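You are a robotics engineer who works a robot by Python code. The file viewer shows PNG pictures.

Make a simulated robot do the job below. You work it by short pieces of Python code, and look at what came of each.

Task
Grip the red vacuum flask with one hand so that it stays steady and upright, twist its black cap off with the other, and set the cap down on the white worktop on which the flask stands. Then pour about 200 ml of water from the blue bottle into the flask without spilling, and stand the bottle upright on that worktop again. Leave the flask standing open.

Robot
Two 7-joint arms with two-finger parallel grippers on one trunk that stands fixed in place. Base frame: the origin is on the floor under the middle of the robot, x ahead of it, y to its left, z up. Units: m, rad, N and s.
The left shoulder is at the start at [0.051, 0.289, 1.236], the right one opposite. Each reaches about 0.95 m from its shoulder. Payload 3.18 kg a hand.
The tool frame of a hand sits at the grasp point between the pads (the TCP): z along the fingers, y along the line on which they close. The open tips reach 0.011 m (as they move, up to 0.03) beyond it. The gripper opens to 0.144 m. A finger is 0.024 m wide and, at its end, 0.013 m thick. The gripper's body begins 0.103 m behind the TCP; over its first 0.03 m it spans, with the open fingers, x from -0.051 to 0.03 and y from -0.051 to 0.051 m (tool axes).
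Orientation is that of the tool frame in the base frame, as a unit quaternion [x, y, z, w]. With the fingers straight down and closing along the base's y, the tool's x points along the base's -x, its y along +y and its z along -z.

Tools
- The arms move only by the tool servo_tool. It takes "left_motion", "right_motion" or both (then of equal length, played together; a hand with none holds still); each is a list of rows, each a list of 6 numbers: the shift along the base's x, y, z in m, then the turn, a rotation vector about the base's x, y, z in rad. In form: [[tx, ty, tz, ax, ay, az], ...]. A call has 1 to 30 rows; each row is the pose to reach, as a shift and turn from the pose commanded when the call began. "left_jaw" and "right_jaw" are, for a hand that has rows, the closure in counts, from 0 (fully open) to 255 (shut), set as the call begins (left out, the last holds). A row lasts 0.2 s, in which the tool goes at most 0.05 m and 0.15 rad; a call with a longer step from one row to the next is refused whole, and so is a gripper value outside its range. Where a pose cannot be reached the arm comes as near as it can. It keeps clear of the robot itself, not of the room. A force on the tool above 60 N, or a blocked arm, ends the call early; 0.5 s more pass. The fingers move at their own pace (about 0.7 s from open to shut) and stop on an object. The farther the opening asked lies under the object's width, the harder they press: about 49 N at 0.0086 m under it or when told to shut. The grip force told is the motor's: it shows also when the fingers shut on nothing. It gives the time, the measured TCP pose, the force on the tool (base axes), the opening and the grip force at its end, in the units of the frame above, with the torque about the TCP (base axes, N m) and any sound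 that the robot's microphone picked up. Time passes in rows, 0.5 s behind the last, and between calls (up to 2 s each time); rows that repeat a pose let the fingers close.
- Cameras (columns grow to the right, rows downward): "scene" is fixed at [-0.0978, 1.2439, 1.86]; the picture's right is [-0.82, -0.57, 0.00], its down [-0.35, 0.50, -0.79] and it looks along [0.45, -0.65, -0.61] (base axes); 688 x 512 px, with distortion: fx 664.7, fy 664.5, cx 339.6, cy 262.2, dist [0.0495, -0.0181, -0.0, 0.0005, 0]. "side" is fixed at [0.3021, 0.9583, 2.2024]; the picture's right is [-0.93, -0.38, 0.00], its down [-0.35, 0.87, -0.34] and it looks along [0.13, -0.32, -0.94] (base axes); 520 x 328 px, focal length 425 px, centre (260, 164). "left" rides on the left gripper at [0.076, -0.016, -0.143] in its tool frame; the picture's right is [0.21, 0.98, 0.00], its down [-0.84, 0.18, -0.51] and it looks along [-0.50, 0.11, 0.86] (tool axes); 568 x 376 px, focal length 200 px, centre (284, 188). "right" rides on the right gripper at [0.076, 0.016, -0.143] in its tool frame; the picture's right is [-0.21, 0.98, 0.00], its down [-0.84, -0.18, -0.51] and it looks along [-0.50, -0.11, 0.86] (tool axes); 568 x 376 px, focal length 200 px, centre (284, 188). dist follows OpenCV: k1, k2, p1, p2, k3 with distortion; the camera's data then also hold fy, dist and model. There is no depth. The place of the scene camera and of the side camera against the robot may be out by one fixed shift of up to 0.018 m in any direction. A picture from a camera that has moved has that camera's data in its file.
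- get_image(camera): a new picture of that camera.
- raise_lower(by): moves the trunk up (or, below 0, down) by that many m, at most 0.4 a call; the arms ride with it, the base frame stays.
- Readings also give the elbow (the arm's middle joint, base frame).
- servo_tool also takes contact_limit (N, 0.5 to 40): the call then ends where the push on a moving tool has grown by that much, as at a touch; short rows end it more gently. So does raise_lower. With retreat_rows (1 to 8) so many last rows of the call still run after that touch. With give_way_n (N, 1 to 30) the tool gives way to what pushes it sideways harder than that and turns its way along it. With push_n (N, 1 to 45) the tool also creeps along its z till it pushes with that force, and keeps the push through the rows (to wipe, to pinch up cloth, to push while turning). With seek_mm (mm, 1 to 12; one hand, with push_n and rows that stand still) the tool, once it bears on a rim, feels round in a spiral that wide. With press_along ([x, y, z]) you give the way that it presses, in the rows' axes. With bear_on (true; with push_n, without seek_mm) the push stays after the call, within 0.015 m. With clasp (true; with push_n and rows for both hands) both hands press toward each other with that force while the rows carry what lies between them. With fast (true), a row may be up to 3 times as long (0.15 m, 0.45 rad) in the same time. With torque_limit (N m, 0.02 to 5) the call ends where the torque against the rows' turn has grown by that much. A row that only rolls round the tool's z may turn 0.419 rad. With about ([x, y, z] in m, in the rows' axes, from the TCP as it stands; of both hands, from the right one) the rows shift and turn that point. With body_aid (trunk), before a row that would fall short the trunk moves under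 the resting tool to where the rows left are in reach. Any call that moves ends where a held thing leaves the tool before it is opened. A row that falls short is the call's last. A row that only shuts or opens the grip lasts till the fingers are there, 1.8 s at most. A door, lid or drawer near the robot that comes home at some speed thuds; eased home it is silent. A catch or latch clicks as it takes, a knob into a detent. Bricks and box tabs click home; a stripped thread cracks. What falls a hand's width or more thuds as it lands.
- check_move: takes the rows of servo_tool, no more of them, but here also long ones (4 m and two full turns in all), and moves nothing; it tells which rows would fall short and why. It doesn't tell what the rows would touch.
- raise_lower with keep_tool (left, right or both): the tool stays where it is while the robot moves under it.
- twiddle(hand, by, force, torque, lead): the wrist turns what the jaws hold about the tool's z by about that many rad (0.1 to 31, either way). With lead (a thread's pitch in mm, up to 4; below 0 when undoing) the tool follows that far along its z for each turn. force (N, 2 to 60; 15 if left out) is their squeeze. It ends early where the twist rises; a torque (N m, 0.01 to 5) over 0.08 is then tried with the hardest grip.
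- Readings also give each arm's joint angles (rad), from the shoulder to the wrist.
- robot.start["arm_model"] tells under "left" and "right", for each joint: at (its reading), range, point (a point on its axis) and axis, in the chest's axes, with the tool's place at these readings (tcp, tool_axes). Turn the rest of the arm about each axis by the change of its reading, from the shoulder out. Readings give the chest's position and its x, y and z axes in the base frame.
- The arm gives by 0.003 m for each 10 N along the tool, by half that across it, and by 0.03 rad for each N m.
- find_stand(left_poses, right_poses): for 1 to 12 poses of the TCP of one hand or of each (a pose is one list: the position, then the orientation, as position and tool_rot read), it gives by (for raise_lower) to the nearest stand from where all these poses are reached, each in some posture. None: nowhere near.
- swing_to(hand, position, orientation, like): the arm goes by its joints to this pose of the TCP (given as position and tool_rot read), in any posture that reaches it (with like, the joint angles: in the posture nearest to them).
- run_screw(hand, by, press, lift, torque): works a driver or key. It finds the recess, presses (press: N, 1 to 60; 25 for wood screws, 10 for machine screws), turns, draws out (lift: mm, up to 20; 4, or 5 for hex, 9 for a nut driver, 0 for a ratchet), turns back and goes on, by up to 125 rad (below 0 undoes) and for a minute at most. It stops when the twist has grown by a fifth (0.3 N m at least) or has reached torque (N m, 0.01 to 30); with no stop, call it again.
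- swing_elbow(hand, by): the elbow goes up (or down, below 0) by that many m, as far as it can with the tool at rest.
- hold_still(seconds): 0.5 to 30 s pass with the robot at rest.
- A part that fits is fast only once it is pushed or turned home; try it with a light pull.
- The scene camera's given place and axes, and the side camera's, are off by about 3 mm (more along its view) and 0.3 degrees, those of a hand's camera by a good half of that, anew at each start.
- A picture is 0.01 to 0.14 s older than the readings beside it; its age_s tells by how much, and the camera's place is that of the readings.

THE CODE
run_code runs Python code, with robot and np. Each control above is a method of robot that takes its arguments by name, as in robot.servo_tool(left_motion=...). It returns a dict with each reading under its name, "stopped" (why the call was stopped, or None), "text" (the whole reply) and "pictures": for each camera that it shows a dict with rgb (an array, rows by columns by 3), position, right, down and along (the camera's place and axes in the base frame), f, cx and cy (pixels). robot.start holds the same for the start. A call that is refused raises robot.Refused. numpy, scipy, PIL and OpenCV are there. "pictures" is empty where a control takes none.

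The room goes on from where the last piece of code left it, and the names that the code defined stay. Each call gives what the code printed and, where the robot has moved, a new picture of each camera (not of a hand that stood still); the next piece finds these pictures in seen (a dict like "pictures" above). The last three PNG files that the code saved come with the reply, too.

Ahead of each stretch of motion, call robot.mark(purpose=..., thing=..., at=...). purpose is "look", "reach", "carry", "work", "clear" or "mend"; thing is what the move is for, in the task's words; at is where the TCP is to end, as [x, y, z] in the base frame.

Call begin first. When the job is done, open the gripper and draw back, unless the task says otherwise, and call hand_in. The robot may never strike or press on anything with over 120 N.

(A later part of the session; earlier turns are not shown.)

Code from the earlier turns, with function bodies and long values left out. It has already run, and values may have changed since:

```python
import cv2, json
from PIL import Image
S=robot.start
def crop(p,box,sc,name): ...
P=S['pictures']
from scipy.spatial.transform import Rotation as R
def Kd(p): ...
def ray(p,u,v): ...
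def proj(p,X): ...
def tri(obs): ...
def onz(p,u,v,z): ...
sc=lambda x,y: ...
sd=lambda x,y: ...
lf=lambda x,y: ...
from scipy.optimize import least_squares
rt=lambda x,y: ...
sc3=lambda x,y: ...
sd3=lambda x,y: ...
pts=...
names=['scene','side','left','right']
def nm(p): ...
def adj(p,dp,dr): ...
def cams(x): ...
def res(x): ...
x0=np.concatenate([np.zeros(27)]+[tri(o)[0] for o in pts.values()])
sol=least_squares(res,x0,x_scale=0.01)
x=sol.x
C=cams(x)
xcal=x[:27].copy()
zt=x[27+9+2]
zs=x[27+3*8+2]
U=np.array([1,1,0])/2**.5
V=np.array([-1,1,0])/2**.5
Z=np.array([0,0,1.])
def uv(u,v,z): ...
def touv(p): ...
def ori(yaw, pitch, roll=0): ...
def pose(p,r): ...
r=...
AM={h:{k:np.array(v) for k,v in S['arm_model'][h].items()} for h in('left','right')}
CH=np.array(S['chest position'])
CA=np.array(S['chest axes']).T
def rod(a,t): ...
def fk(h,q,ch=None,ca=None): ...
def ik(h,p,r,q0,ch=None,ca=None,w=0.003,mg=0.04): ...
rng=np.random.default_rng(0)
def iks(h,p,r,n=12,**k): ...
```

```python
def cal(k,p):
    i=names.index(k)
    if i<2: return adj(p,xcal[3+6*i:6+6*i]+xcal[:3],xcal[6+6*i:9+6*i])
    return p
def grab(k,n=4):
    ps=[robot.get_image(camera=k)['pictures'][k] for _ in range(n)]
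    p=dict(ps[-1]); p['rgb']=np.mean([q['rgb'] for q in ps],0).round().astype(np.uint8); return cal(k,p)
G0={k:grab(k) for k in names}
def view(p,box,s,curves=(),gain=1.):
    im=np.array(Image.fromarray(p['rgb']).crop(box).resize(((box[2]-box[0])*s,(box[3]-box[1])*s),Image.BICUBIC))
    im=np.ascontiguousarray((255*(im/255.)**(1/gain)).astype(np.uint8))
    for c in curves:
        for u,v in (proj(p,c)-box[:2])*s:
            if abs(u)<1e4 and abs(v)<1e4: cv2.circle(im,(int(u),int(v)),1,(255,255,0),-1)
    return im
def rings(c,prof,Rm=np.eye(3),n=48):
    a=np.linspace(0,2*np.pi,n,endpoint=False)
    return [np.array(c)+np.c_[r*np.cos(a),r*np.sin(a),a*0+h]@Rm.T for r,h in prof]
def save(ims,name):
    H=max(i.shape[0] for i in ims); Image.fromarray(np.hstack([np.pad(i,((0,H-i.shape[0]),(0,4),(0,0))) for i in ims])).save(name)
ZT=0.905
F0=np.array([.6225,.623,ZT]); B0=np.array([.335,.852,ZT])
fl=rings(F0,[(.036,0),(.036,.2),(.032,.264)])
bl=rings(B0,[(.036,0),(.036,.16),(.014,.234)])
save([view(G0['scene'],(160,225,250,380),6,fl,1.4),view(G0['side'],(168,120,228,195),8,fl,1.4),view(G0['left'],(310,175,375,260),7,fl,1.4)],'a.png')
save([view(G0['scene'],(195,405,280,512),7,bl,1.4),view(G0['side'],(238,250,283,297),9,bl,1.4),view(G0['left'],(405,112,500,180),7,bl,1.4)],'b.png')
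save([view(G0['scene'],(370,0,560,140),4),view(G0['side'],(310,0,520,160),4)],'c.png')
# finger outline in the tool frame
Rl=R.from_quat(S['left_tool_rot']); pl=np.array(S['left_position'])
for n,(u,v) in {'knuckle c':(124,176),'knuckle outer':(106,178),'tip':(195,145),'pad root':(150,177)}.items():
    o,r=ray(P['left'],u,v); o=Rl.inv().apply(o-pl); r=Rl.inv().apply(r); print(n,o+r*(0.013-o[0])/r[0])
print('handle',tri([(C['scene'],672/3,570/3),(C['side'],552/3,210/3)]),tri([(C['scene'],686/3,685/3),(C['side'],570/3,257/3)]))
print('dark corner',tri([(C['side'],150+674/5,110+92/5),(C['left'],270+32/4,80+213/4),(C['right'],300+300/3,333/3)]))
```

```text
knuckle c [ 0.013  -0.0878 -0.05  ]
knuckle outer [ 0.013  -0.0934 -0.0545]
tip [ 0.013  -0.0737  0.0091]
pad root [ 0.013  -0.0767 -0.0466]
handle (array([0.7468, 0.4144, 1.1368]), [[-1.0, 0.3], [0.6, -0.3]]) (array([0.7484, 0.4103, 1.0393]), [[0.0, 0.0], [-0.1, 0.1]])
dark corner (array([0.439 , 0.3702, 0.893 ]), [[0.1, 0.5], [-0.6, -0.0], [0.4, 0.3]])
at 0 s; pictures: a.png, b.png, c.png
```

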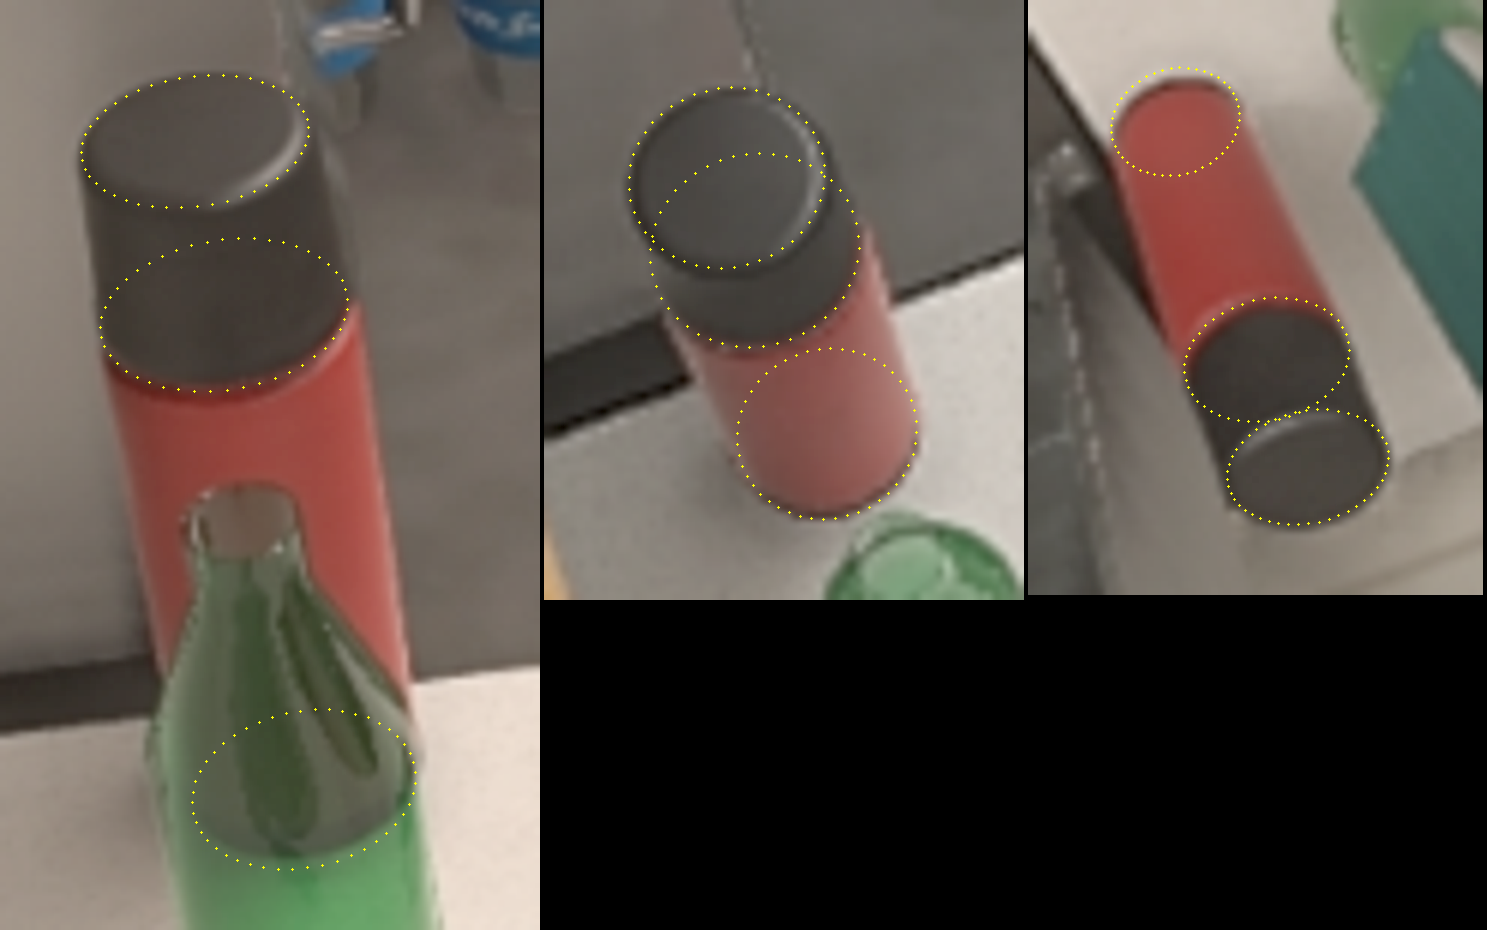

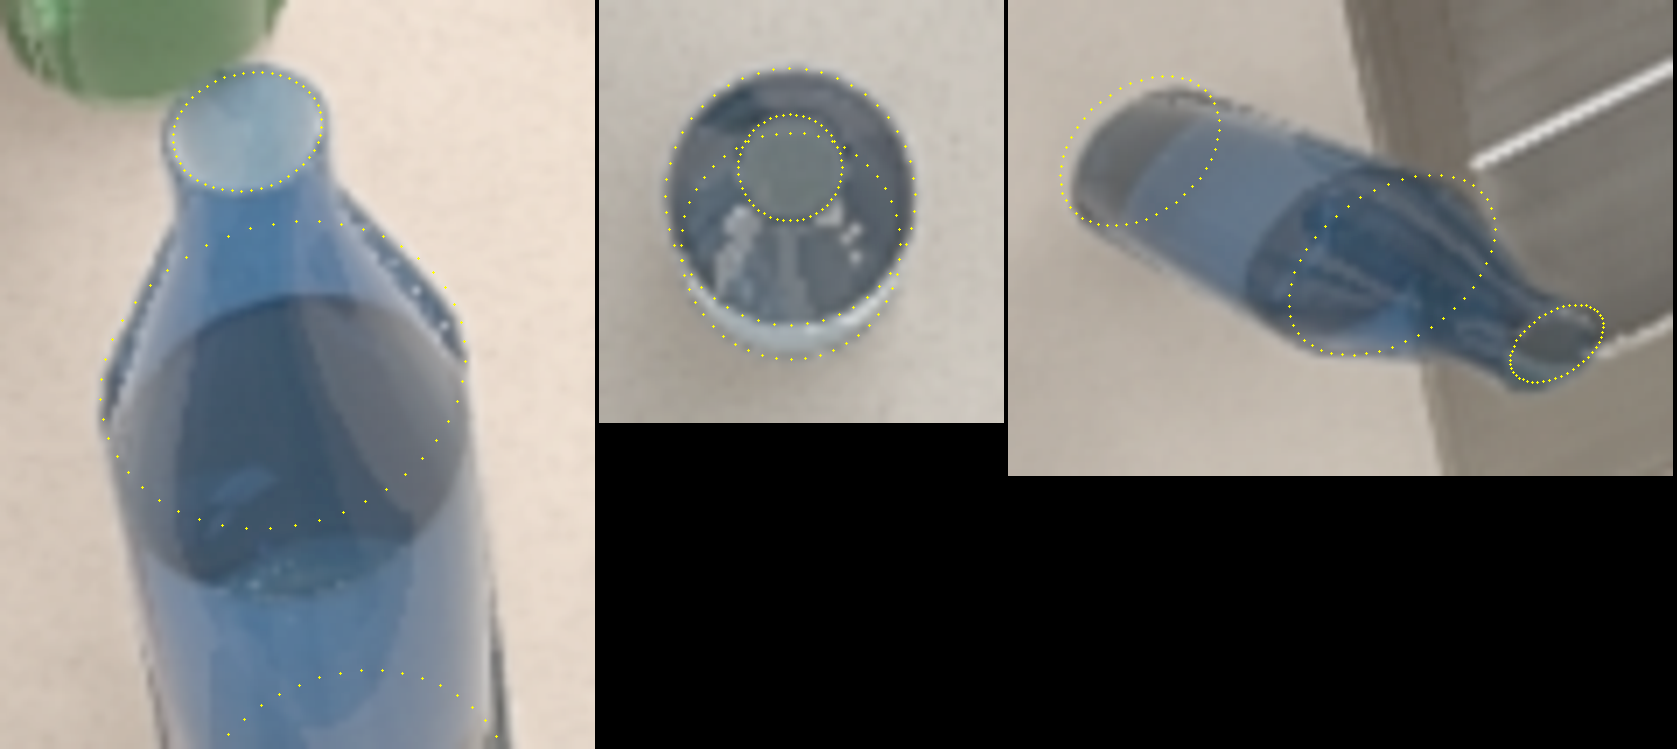

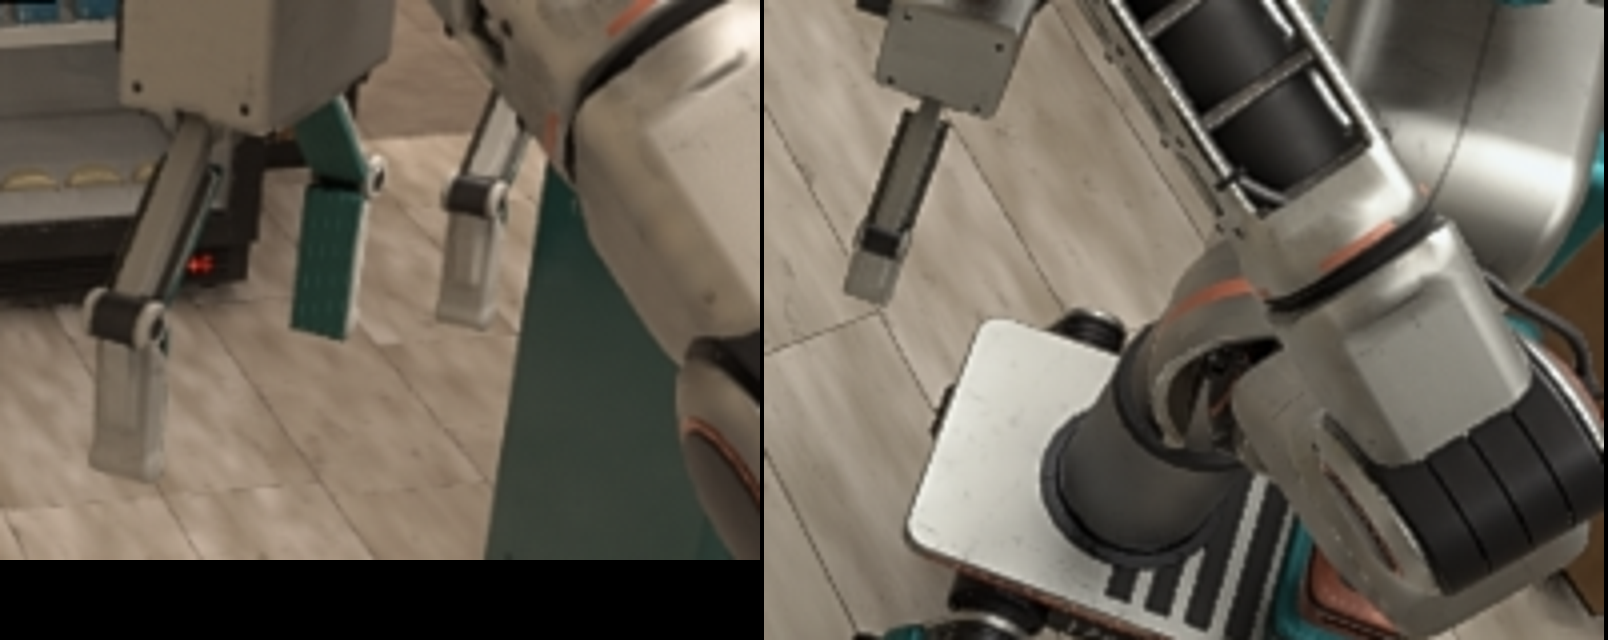

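```python
from scipy.interpolate import PchipInterpolator
from scipy.spatial.transform import Slerp
cmd={h:[np.array(S[h+'_position']),R.from_quat(S[h+'_tool_rot'])] for h in AM}
last=S
def ease(t): return t*t*(3-2*t)
def path(h,wps,n=None,v=0.035,w=0.11,start=None):
    # smooth path through waypoints [(p,rot)], eased at both ends
    st=start or cmd[h]; ps=np.array([st[0]]+[np.array(a[0],float) for a in wps]); rs=R.concatenate([st[1]]+[a[1] for a in wps])
    d=np.maximum(np.linalg.norm(np.diff(ps,axis=0),axis=1)/v,(rs[1:]*rs[:-1].inv()).magnitude()/w)+1e-6
    s=np.r_[0,np.cumsum(d)]; n=n or int(np.clip(np.ceil(s[-1]*1.4)+1,3,30))
    t=np.arange(1,n+1)/n; t=np.minimum((0.7*ease(t)+0.3*t)*s[-1],s[-1])
    return list(zip(PchipInterpolator(s,ps)(t),Slerp(s,rs)(t)))
def rows(h,pa): return [list(map(float,np.r_[p-cmd[h][0],(r*cmd[h][1].inv()).as_rotvec()])) for p,r in pa]
def chk(**pa):
    print(robot.check_move(**{h+'_motion':rows(h,p) for h,p in pa.items()})['text'])
def go(left=None,right=None,quiet=False,**kw):
    global last
    pa={h:p for h,p in (('left',left),('right',right)) if p is not None}
    r=robot.servo_tool(**{h+'_motion':rows(h,p) for h,p in pa.items()},**kw); last=r
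    for h,p in pa.items():
        m=[np.array(r[h+'_position']),R.from_quat(r[h+'_tool_rot'])]
        cmd[h]=m if r['stopped'] else [np.array(p[-1][0]),p[-1][1]]
        if not quiet: print(h,'err',m[0]-p[-1][0],(m[1]*p[-1][1].inv()).as_rotvec())
    if not quiet or r['stopped']: print(r['text'])
    return r
def sim(h,pa,q,every=3,**k):
    for i,(p,r) in enumerate(pa):
        q,e=ik(h,p,r,q,**k)
        if i%every==0 or i==len(pa)-1: print(i,np.round(q,2),round(e,4),'elbow',np.round(fk(h,q,**k)[2][3],2))
    return q
ZT=0.902
F0=np.array([.6225,.623,ZT]); FC=np.array([.432,.428,ZT])
Rc=ori(135,90)
p1=path('left',[(uv(.78,.004,1.222),Rc)])
p2=path('left',[(uv(.875,0,1.205),Rc),(uv(.88,0,1.145),Rc)],start=p1[-1],n=9)
p3=path('left',[(uv(.87,0,1.19),Rc),(uv(.62,0,1.19),Rc),([.432,.428,1.145],Rc)],start=p2[-1])
q=sim('left',p1+p2+p3,S['left_joint angles'])
chk(left=p1+p2)
chk(left=(p1+p2+p3)[1::2])
for roll in (0,180):
  for z in (1.05,):
    pr=path('right',[([.415,.30,z+.02],ori(82,4,roll)),([.431,.42,z],ori(82,4,roll))])
    print(roll,z,len(pr)); sim('right',pr,S['right_joint angles']); chk(right=pr)
```

```text
0 [ 0.05  2.46  0.59  1.6  -1.58  2.54  2.6 ] 0.0 elbow [0.06 0.5  1.53]
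3 [-0.02  2.4   0.57  1.61 -1.6   2.44  2.52] 0.0 elbow [0.08 0.52 1.51]
6 [-0.14  2.33  0.55  1.57 -1.64  2.3   2.35] 0.0 elbow [0.12 0.54 1.49]
9 [-0.3   2.29  0.53  1.47 -1.65  2.16  2.12] 0.0 elbow [0.15 0.55 1.47]
12 [-0.47  2.29  0.54  1.32 -1.64  2.05  1.9 ] 0.0 elbow [0.19 0.55 1.45]
15 [-0.58  2.3   0.55  1.21 -1.62  2.    1.76] 0.0 elbow [0.21 0.55 1.43]
18 [-0.77  2.41  0.55  0.85 -1.58  2.04  1.52] 0.0 elbow [0.27 0.52 1.42]
21 [-0.96  2.49  0.56  0.54 -1.54  2.09  1.34] 0.0 elbow [0.31 0.5  1.38]
24 [-0.98  2.41  0.61  0.69 -1.52  1.93  1.49] 0.0 elbow [0.3  0.52 1.37]
27 [-0.92  2.45  0.57  0.66 -1.54  2.04  1.42] 0.0 elbow [0.3  0.51 1.39]
30 [-0.68  2.3   0.58  1.14 -1.61  1.94  1.74] 0.0 elbow [0.23 0.55 1.42]
33 [-0.42  2.14  0.58  1.66 -1.69  1.95  2.1 ] 0.0 elbow [0.16 0.59 1.42]
36 [-0.34  2.09  0.61  1.89 -1.69  1.97  2.28] 0.0 elbow [0.14 0.6  1.41]
39 [-0.4   2.04  0.61  1.99 -1.71  1.87  2.4 ] 0.0 elbow [0.15 0.61 1.39]
every row is in reach
every row is in reach
0 1.05 30
0 [ 2.42  0.07 -1.48  1.38 -1.55  2.28 -2.47] 0.0 elbow [ 0.29 -0.28  1.51]
3 [ 2.28  0.13 -1.41  1.49 -1.51  2.13 -2.23] 0.0 elbow [ 0.33 -0.31  1.48]
6 [ 2.08  0.21 -1.34  1.62 -1.47  1.92 -1.92] 0.0 elbow [ 0.36 -0.33  1.42]
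9 [ 1.85  0.28 -1.28  1.75 -1.47  1.65 -1.6 ] 0.0 elbow [ 0.39 -0.36  1.34]
12 [ 1.61  0.32 -1.25  1.86 -1.53  1.34 -1.28] 0.0 elbow [ 0.41 -0.37  1.26]
15 [ 1.37  0.3  -1.25  1.91 -1.67  1.02 -0.96] 0.0 elbow [ 0.4  -0.37  1.17]
18 [ 1.13  0.23 -1.26  1.9  -1.94  0.75 -0.61] 0.0 elbow [ 0.38 -0.34  1.09]
21 [ 0.85  0.07 -1.19  1.81 -2.32  0.62 -0.32] 0.0 elbow [ 0.33 -0.29  1.  ]
24 [ 0.74 -0.09 -1.17  1.64 -2.44  0.53 -0.27] 0.0 elbow [ 0.3  -0.23  0.98]
27 [ 0.79 -0.25 -1.21  1.39 -2.35  0.42 -0.32] 0.0 elbow [ 0.3  -0.17  1.  ]
29 [ 0.82 -0.31 -1.23  1.28 -2.28  0.36 -0.35] 0.0 elbow [ 0.3  -0.15  1.01]
every row is in reach
180 1.05 30
0 [ 2.43  0.07 -1.47  1.4  -1.56  2.26 -2.49] 0.0 elbow [ 0.29 -0.28  1.51]
3 [ 2.34  0.14 -1.39  1.59 -1.6   2.07 -2.35] 0.0 elbow [ 0.31 -0.31  1.49]
6 [ 2.21  0.21 -1.34  1.84 -1.7   1.84 -2.2 ] 0.0 elbow [ 0.34 -0.33  1.46]
9 [ 2.07  0.26 -1.34  2.07 -1.91  1.59 -2.07] 0.0 elbow [ 0.37 -0.35  1.41]
12 [ 1.91  0.26 -1.43  2.23 -2.26  1.35 -1.96] 0.0 elbow [ 0.39 -0.35  1.36]
15 [ 1.7   0.24 -1.57  2.25 -2.7   1.14 -1.92] 0.0 elbow [ 0.41 -0.34  1.28]
18 [ 1.08  0.17 -1.29  2.09 -2.82  1.01 -2.6 ] 0.0117 elbow [ 0.38 -0.32  1.07]
21 [ 0.85  0.06 -1.25  1.86 -2.72  0.62 -2.96] 0.0 elbow [ 0.33 -0.28  1.  ]
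24 [ 0.92 -0.05 -1.36  1.62 -2.6   0.36 -2.96] 0.0 elbow [ 0.34 -0.24  1.02]
27 [ 0.96 -0.21 -1.4   1.39 -2.54  0.26 -2.96] 0.0 elbow [ 0.34 -0.18  1.04]
29 [ 0.99 -0.27 -1.42  1.28 -2.5   0.21 -2.95] 0.0 elbow [ 0.34 -0.16  1.05]
right hand would fall short: row 18, 19, 20, 21, 22, 23, 24, 25, 26, 27, 28, 29, 30 (row 18: joint 5 at its end (1 is at the shoulder); short by 0.015 m and 0.07 rad; the last pose is in reach with the trunk moved by -0.1 m; with body_aid the robot looks for a place from which the rows are in reach)
at 0 s; pictures: scene, side
```

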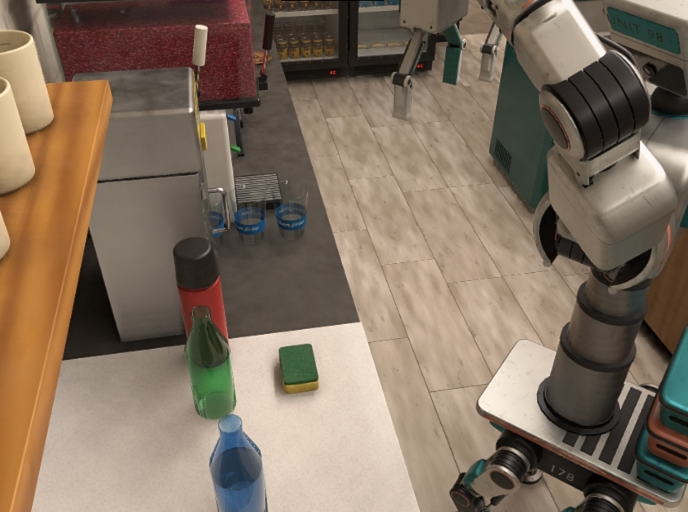

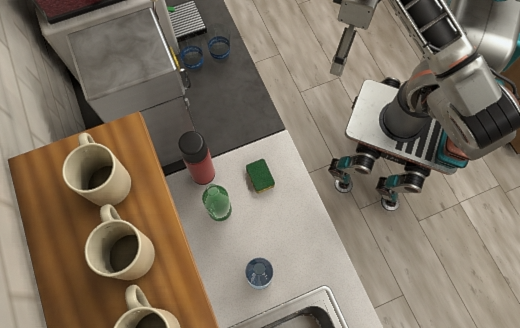

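```python
robot.mark(purpose='reach',thing='black cap of the red vacuum flask',at=[.6225,.623,1.147])
r=go(left=p1,left_jaw=60)
```

```text
left err [ 0.0005 -0.0006  0.    ] [ 0.0008  0.0018 -0.0031]
t: 3.8
left_position: [0.5492, 0.5538, 1.222]
left_tool_rot: [0.384, 0.923, 0.0, -0.001]
left_wrist_force: [-0.6, 0.3, -0.7]
left_wrist_torque: [0.03, -0.03, -0.02]
left_finger_gap: 0.1099
left_grip_force: 0.1
left_joint angles: [-0.581, 2.307, 0.545, 1.201, -1.616, 1.998, 1.749]
left_elbow: [0.2151, 0.5489, 1.4323]
right_position: [0.3406, 0.0378, 1.3752]
right_tool_rot: [0.001, 1.0, 0.001, -0.001]
right_wrist_force: [0.1, 0.2, 0.5]
right_wrist_torque: [0.04, -0.01, -0.04]
right_finger_gap: 0.1433
right_grip_force: 0.1
right_joint angles: [2.449, 0.054, -1.492, 1.356, -1.56, 2.304, -2.529]
right_elbow: [0.2797, -0.2767, 1.5187]
left joints allow a turn about the tool's z of: [4.712, -1.222]
trunk travel left (down, up): [-0.315, 0.054]
chest position: [0.0312, 0.0003, 1.2364]
chest axes: [[1.0, 0.0, -0.0043], [0.0, 1.0, 0.0001], [0.0043, -0.0001, 1.0]]
at 4 s; pictures: scene, left, side
```

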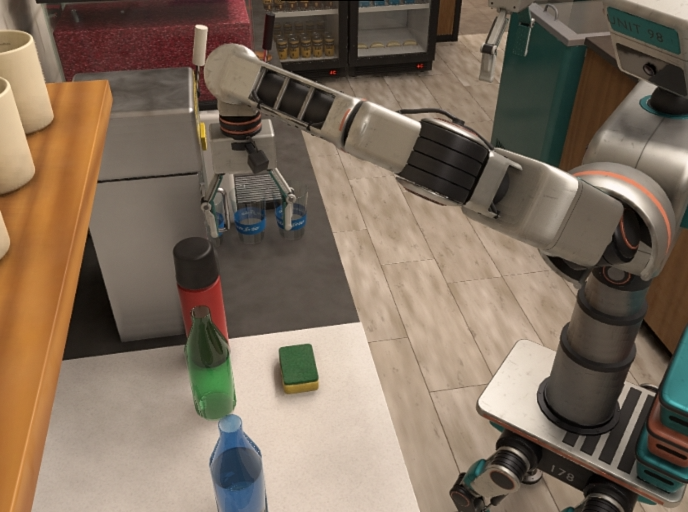

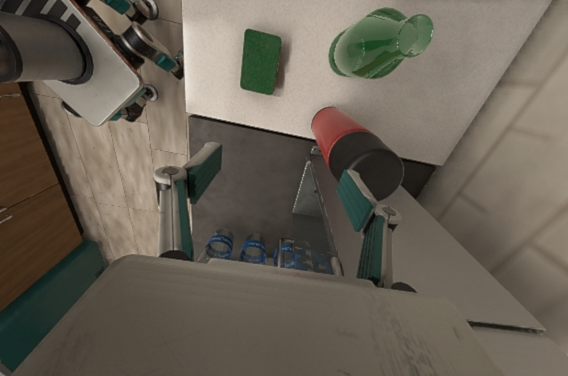

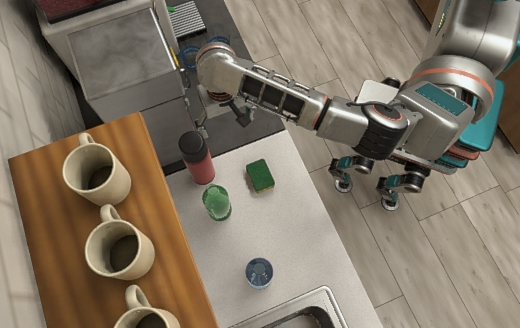

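```python
G1={k:grab(k) for k in ('scene','side','left')}
_,_,js,ax=fk('left',last['left_joint angles']); print(touv(js[5]),touv(ax[5]))
def line(a,b,n=30): return np.linspace(a,b,n)
cv=[line(uv(.7,-.079,1.47),uv(.9,-.079,1.47)),line(uv(.7,-.05,1.47),uv(.9,-.05,1.47)),line(js[5]-.08*ax[5],js[5]+.08*ax[5],17),line(uv(.853,-.079,1.385),uv(1.05,-.079,1.385))]
fl=rings(F0,[(.038,0),(.036,.203),(.033,.264)])
save([view(G1['scene'],(180,20,320,180),5,cv),view(G1['side'],(150,20,280,150),6,cv)],'a.png')
save([view(G1['left'],(290,0,450,220),5,fl,1.5)],'b.png')
mach=[line(uv(.853,-.079,.9),uv(.853,-.079,1.3)),line(uv(1.053,-.079,.9),uv(1.053,-.079,1.3)),line(uv(.853,-.079,1.27),uv(1.053,-.079,1.27)),line(uv(.571,-.039,ZT),uv(1.2,-.039,ZT)),line(uv(.571,-.039,ZT),uv(.571,.3,ZT))]
save([view(G1['left'],(150,0,568,376),3,mach,1.3)],'c.png')
```

```text
[0.7813 0.0028 1.4736] [0.1559 0.8515 0.5006]
at 4 s; pictures: a.png, b.png, c.png
```

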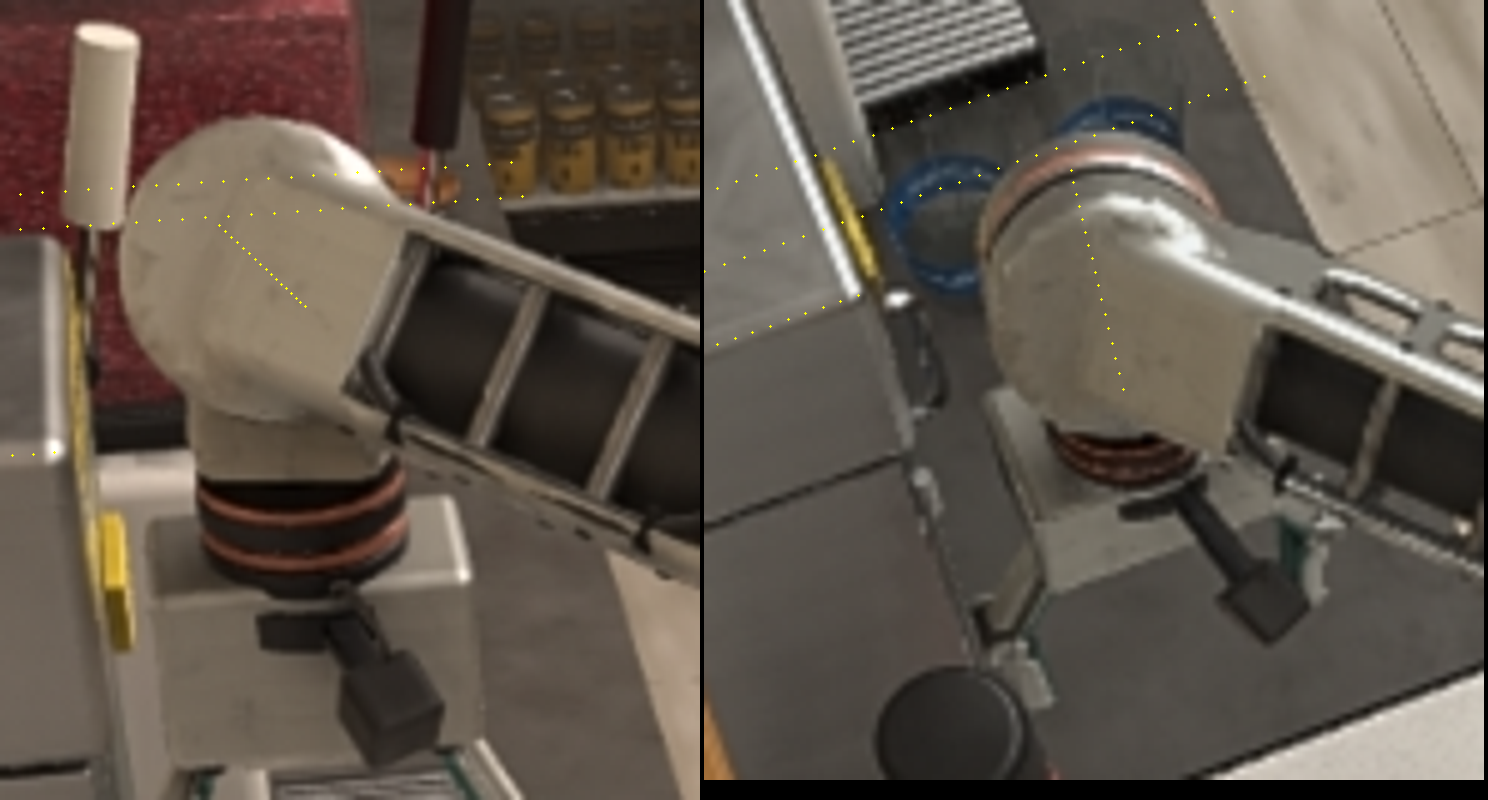

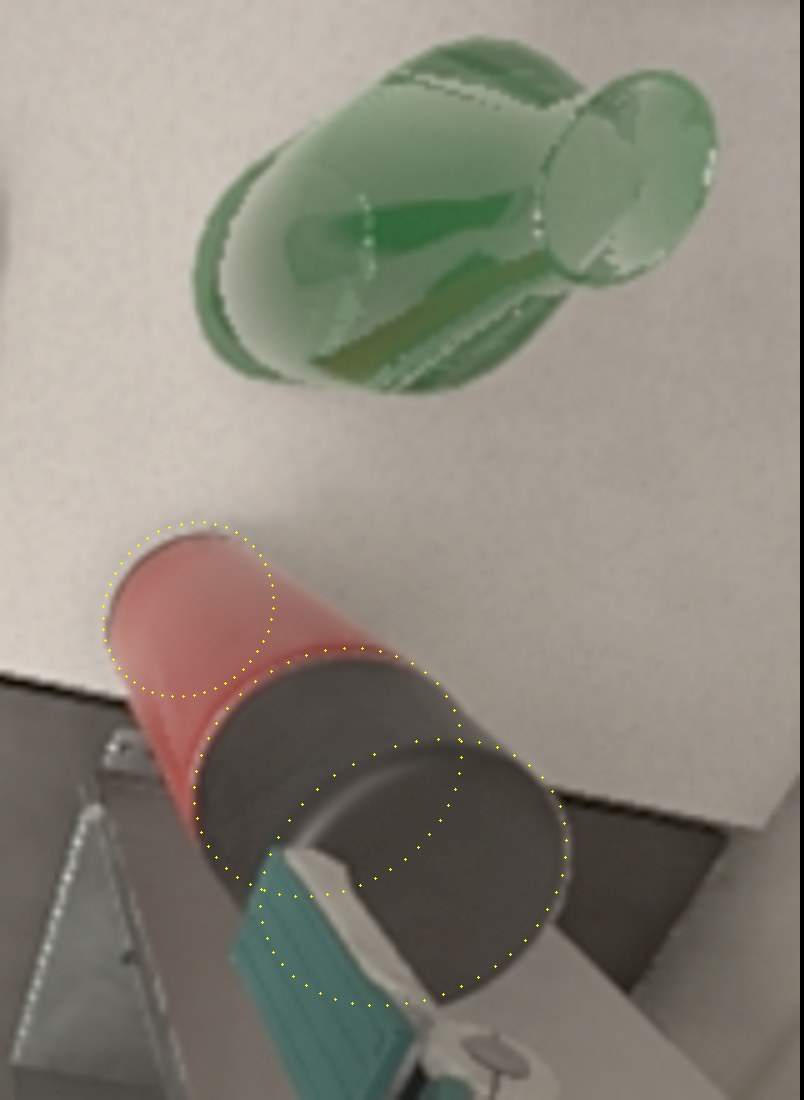

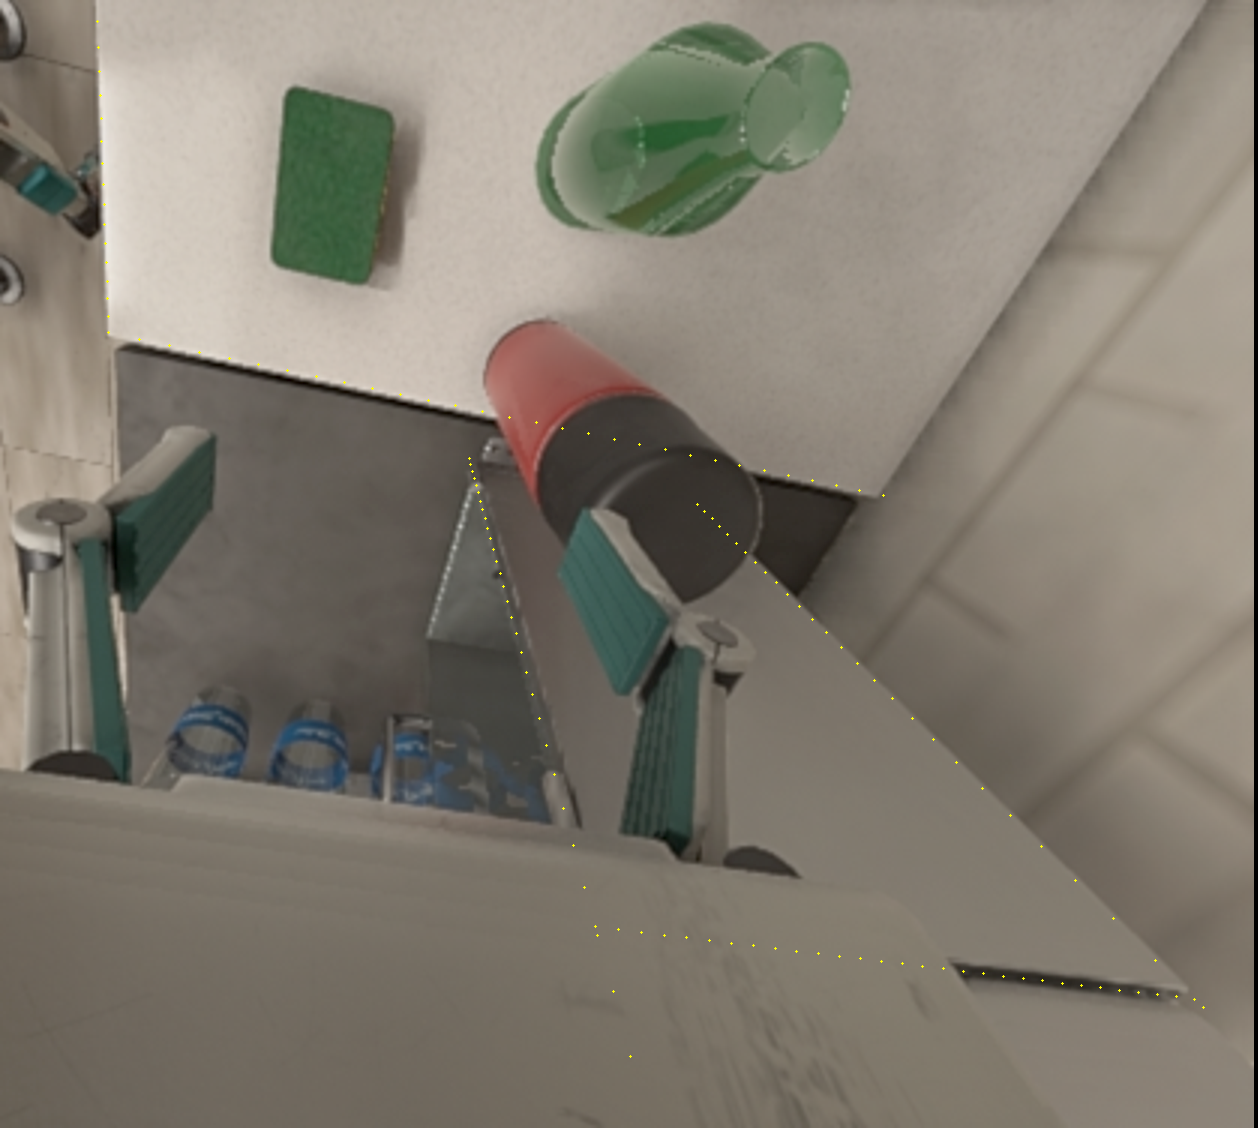

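```python
F0=uv(.8805,-.001,ZT); ZG=1.148
p2=path('left',[(uv(.872,-.001,1.207),Rc),(uv(.8805,-.001,1.185),Rc),(uv(.8805,-.001,ZG),Rc)],n=11)
print(touv(np.array([p for p,_ in p2])))
r=go(left=p2)
g=r['pictures'].get('left') or robot.get_image(camera='left')['pictures']['left']
fl=rings(F0,[(.038,0),(.036,.203),(.033,.264)])
save([view(g,(130,60,440,330),4,fl,1.6)],'a.png')
```

```text
[[ 0.7897  0.0034  1.2219]
 [ 0.8047  0.0024  1.2214]
 [ 0.8224  0.0013  1.2202]
 [ 0.8401  0.0003  1.2178]
 [ 0.8559 -0.0005  1.2141]
 [ 0.8684 -0.0009  1.2091]
 [ 0.8775 -0.001   1.1983]
 [ 0.8805 -0.001   1.1804]
 [ 0.8805 -0.001   1.1661]
 [ 0.8805 -0.001   1.1549]
 [ 0.8805 -0.001   1.148 ]]
left err [-0.0008 -0.0017 -0.0002] [ 0.0008  0.0018 -0.0031]
t: 6.5
left_position: [0.6225, 0.6202, 1.1478]
left_tool_rot: [0.384, 0.923, 0.0, -0.001]
left_wrist_force: [0.1, 0.1, -0.2]
left_wrist_torque: [-0.02, -0.02, -0.01]
left_finger_gap: 0.1099
left_grip_force: 0.0
left_joint angles: [-0.972, 2.433, 0.56, 0.681, -1.471, 1.927, 1.475]
left_elbow: [0.3054, 0.5095, 1.3772]
right_position: [0.341, 0.038, 1.375]
right_tool_rot: [0.001, 1.0, 0.001, -0.002]
right_wrist_force: [0.4, 0.0, 0.9]
right_wrist_torque: [-0.01, 0.01, 0.02]
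right_finger_gap: 0.1433
right_grip_force: 0.0
right_joint angles: [2.449, 0.056, -1.492, 1.356, -1.56, 2.304, -2.529]
right_elbow: [0.2843, -0.2776, 1.5189]
left joints allow a turn about the tool's z of: [4.363, -1.571]
trunk travel left (down, up): [-0.315, 0.054]
chest position: [0.0315, 0.0004, 1.2364]
chest axes: [[1.0, 0.0, -0.0045], [0.0, 1.0, 0.0], [0.0045, 0.0, 1.0]]
at 6 s; pictures: scene, left, side, a.png
```

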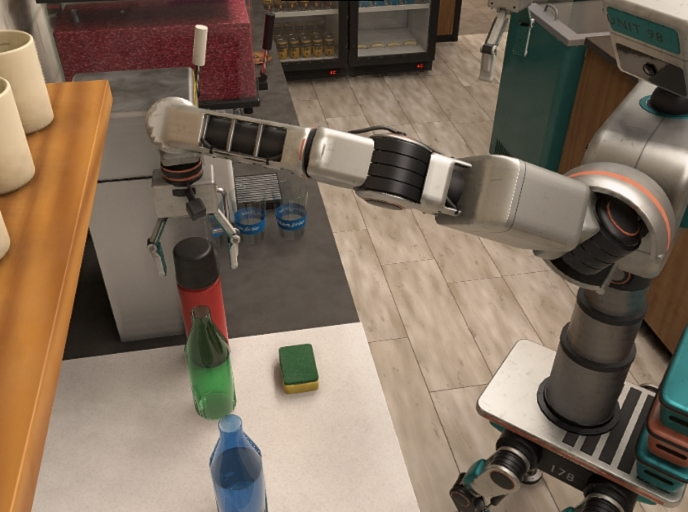

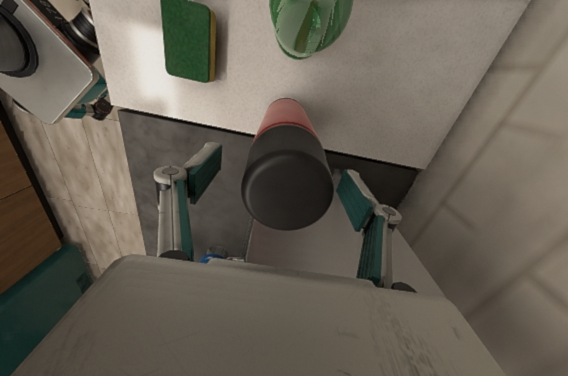

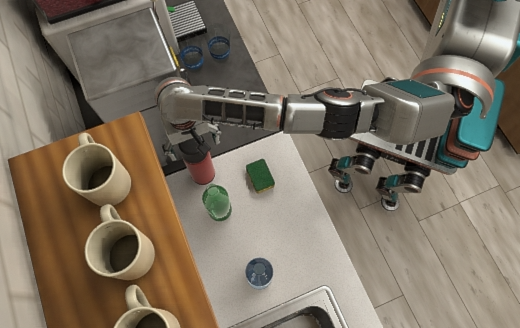

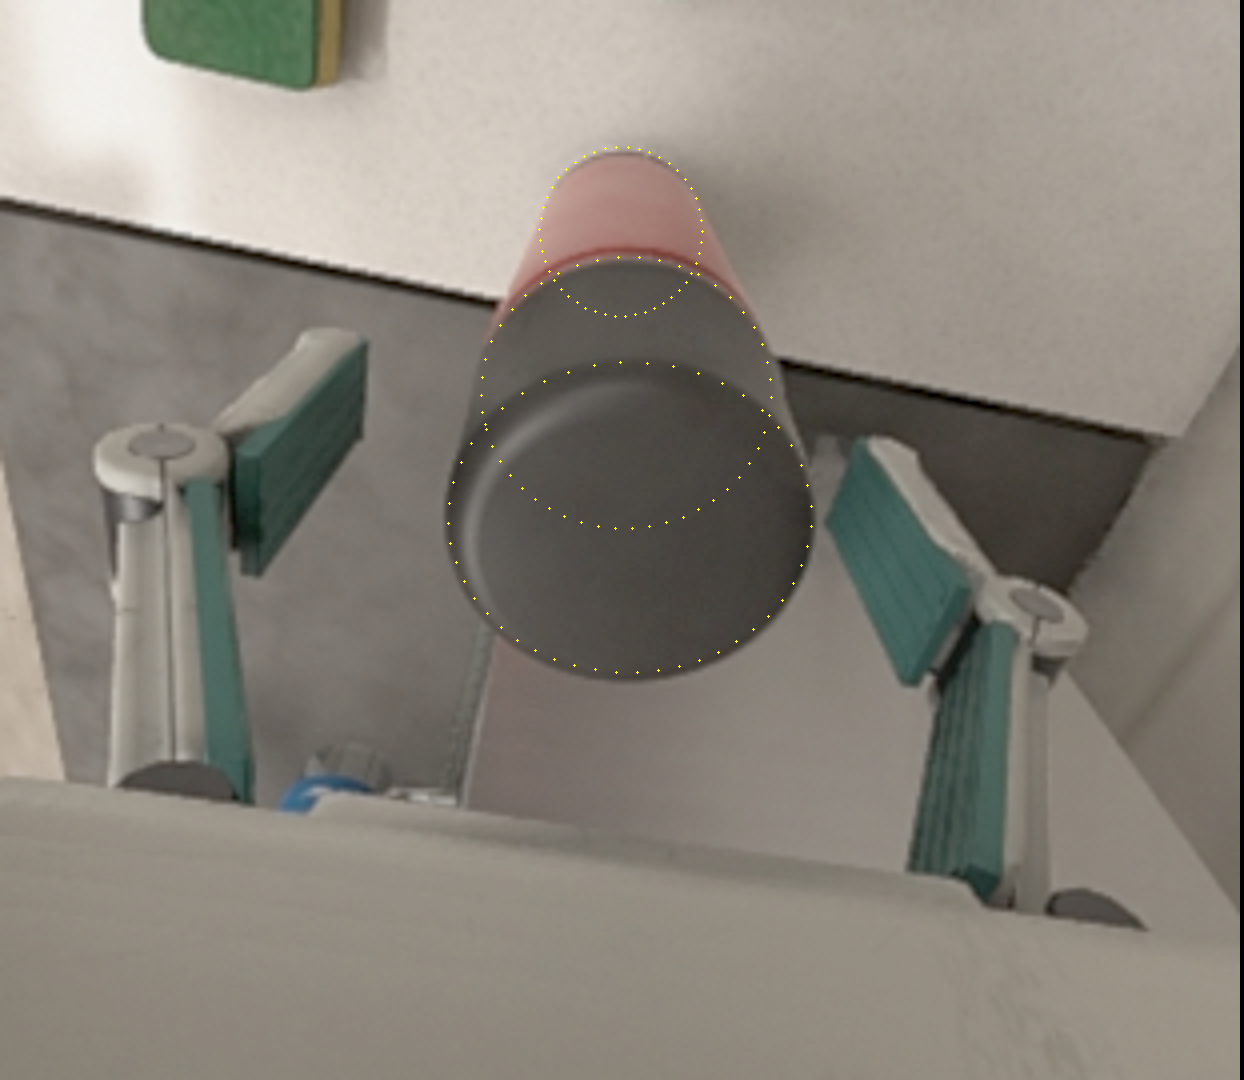

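```python
pg=uv(.8815,-.001,ZG)
r=go(left=[(pg,Rc)],left_jaw=255)
```

```text
left err [-0.001  -0.0005 -0.0007] [-0.     -0.     -0.0031]
t: 7.6
left_position: [0.623, 0.6221, 1.1473]
left_tool_rot: [0.384, 0.923, 0.0, 0.0]
left_wrist_force: [0.1, 0.0, 1.5]
left_wrist_torque: [0.01, 0.02, -0.01]
left_finger_gap: 0.0736
left_grip_force: 48.2
left_joint angles: [-0.983, 2.44, 0.559, 0.658, -1.468, 1.936, 1.459]
left_elbow: [0.3042, 0.5108, 1.3757]
right_position: [0.3408, 0.038, 1.3751]
right_tool_rot: [0.001, 1.0, 0.001, -0.001]
right_wrist_force: [0.4, 0.2, -0.6]
right_wrist_torque: [-0.02, 0.01, 0.01]
right_finger_gap: 0.1433
right_grip_force: 0.0
right_joint angles: [2.449, 0.054, -1.492, 1.356, -1.56, 2.304, -2.529]
right_elbow: [0.2824, -0.2767, 1.5166]
left joints allow a turn about the tool's z of: [4.363, -1.571]
trunk travel left (down, up): [-0.315, 0.054]
chest position: [0.0314, 0.0005, 1.2364]
chest axes: [[1.0, 0.0, -0.0044], [0.0, 1.0, -0.0001], [0.0044, 0.0001, 1.0]]
at 8 s; pictures: scene, left, side
```

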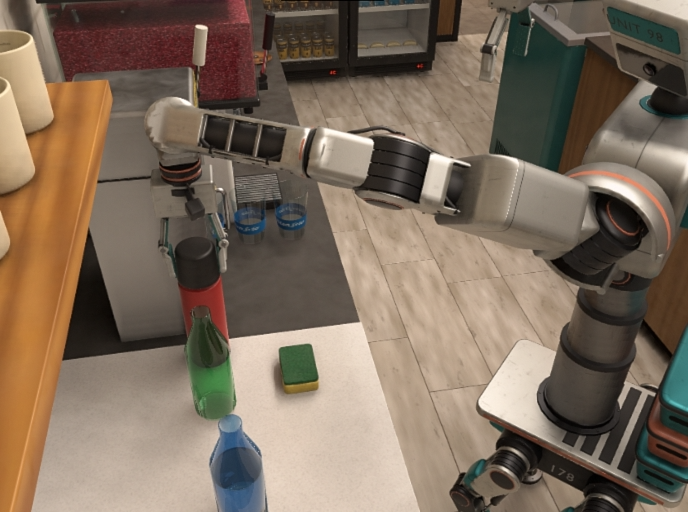

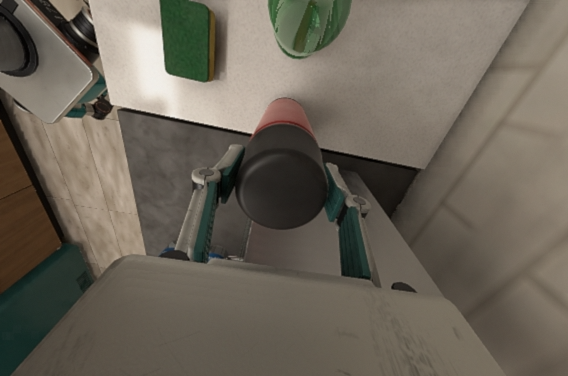

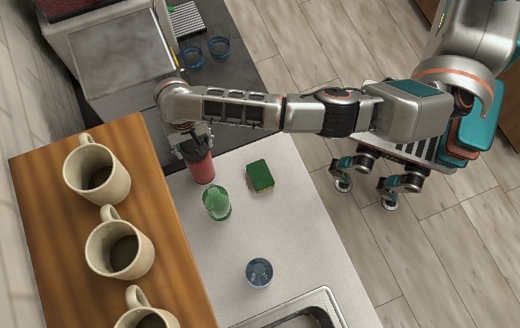

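```python
G2={k:grab(k) for k in ('scene','side','left')}
def tool(r,h): return np.array(r[h+'_position']),R.from_quat(r[h+'_tool_rot'])
pl,Rl=tool(last,'left')
def pads(p,Rr,gap,z0,z1):
    out=[]
    for s in(-1,1):
        for xx in(-.012,.012): out.append(p+Rr.apply(line([xx,s*gap/2,z0],[xx,s*gap/2,z1],12)))
    return out
Fm=np.r_[pl[:2],ZT]
fl=rings(Fm,[(.038,0),(.036,.203),(.033,.264)])
save([view(G2['left'],(170,80,400,280),6,fl+pads(pl,Rl,.0736,-.028,.027),1.7)],'a.png')
save([view(G2['scene'],(150,200,250,380),6,fl+pads(pl,Rl,.0736,-.028,.027),1.4),view(G0['scene'],(150,200,250,380),6,fl,1.4)],'b.png')
```

```text
at 8 s; pictures: a.png, b.png
```

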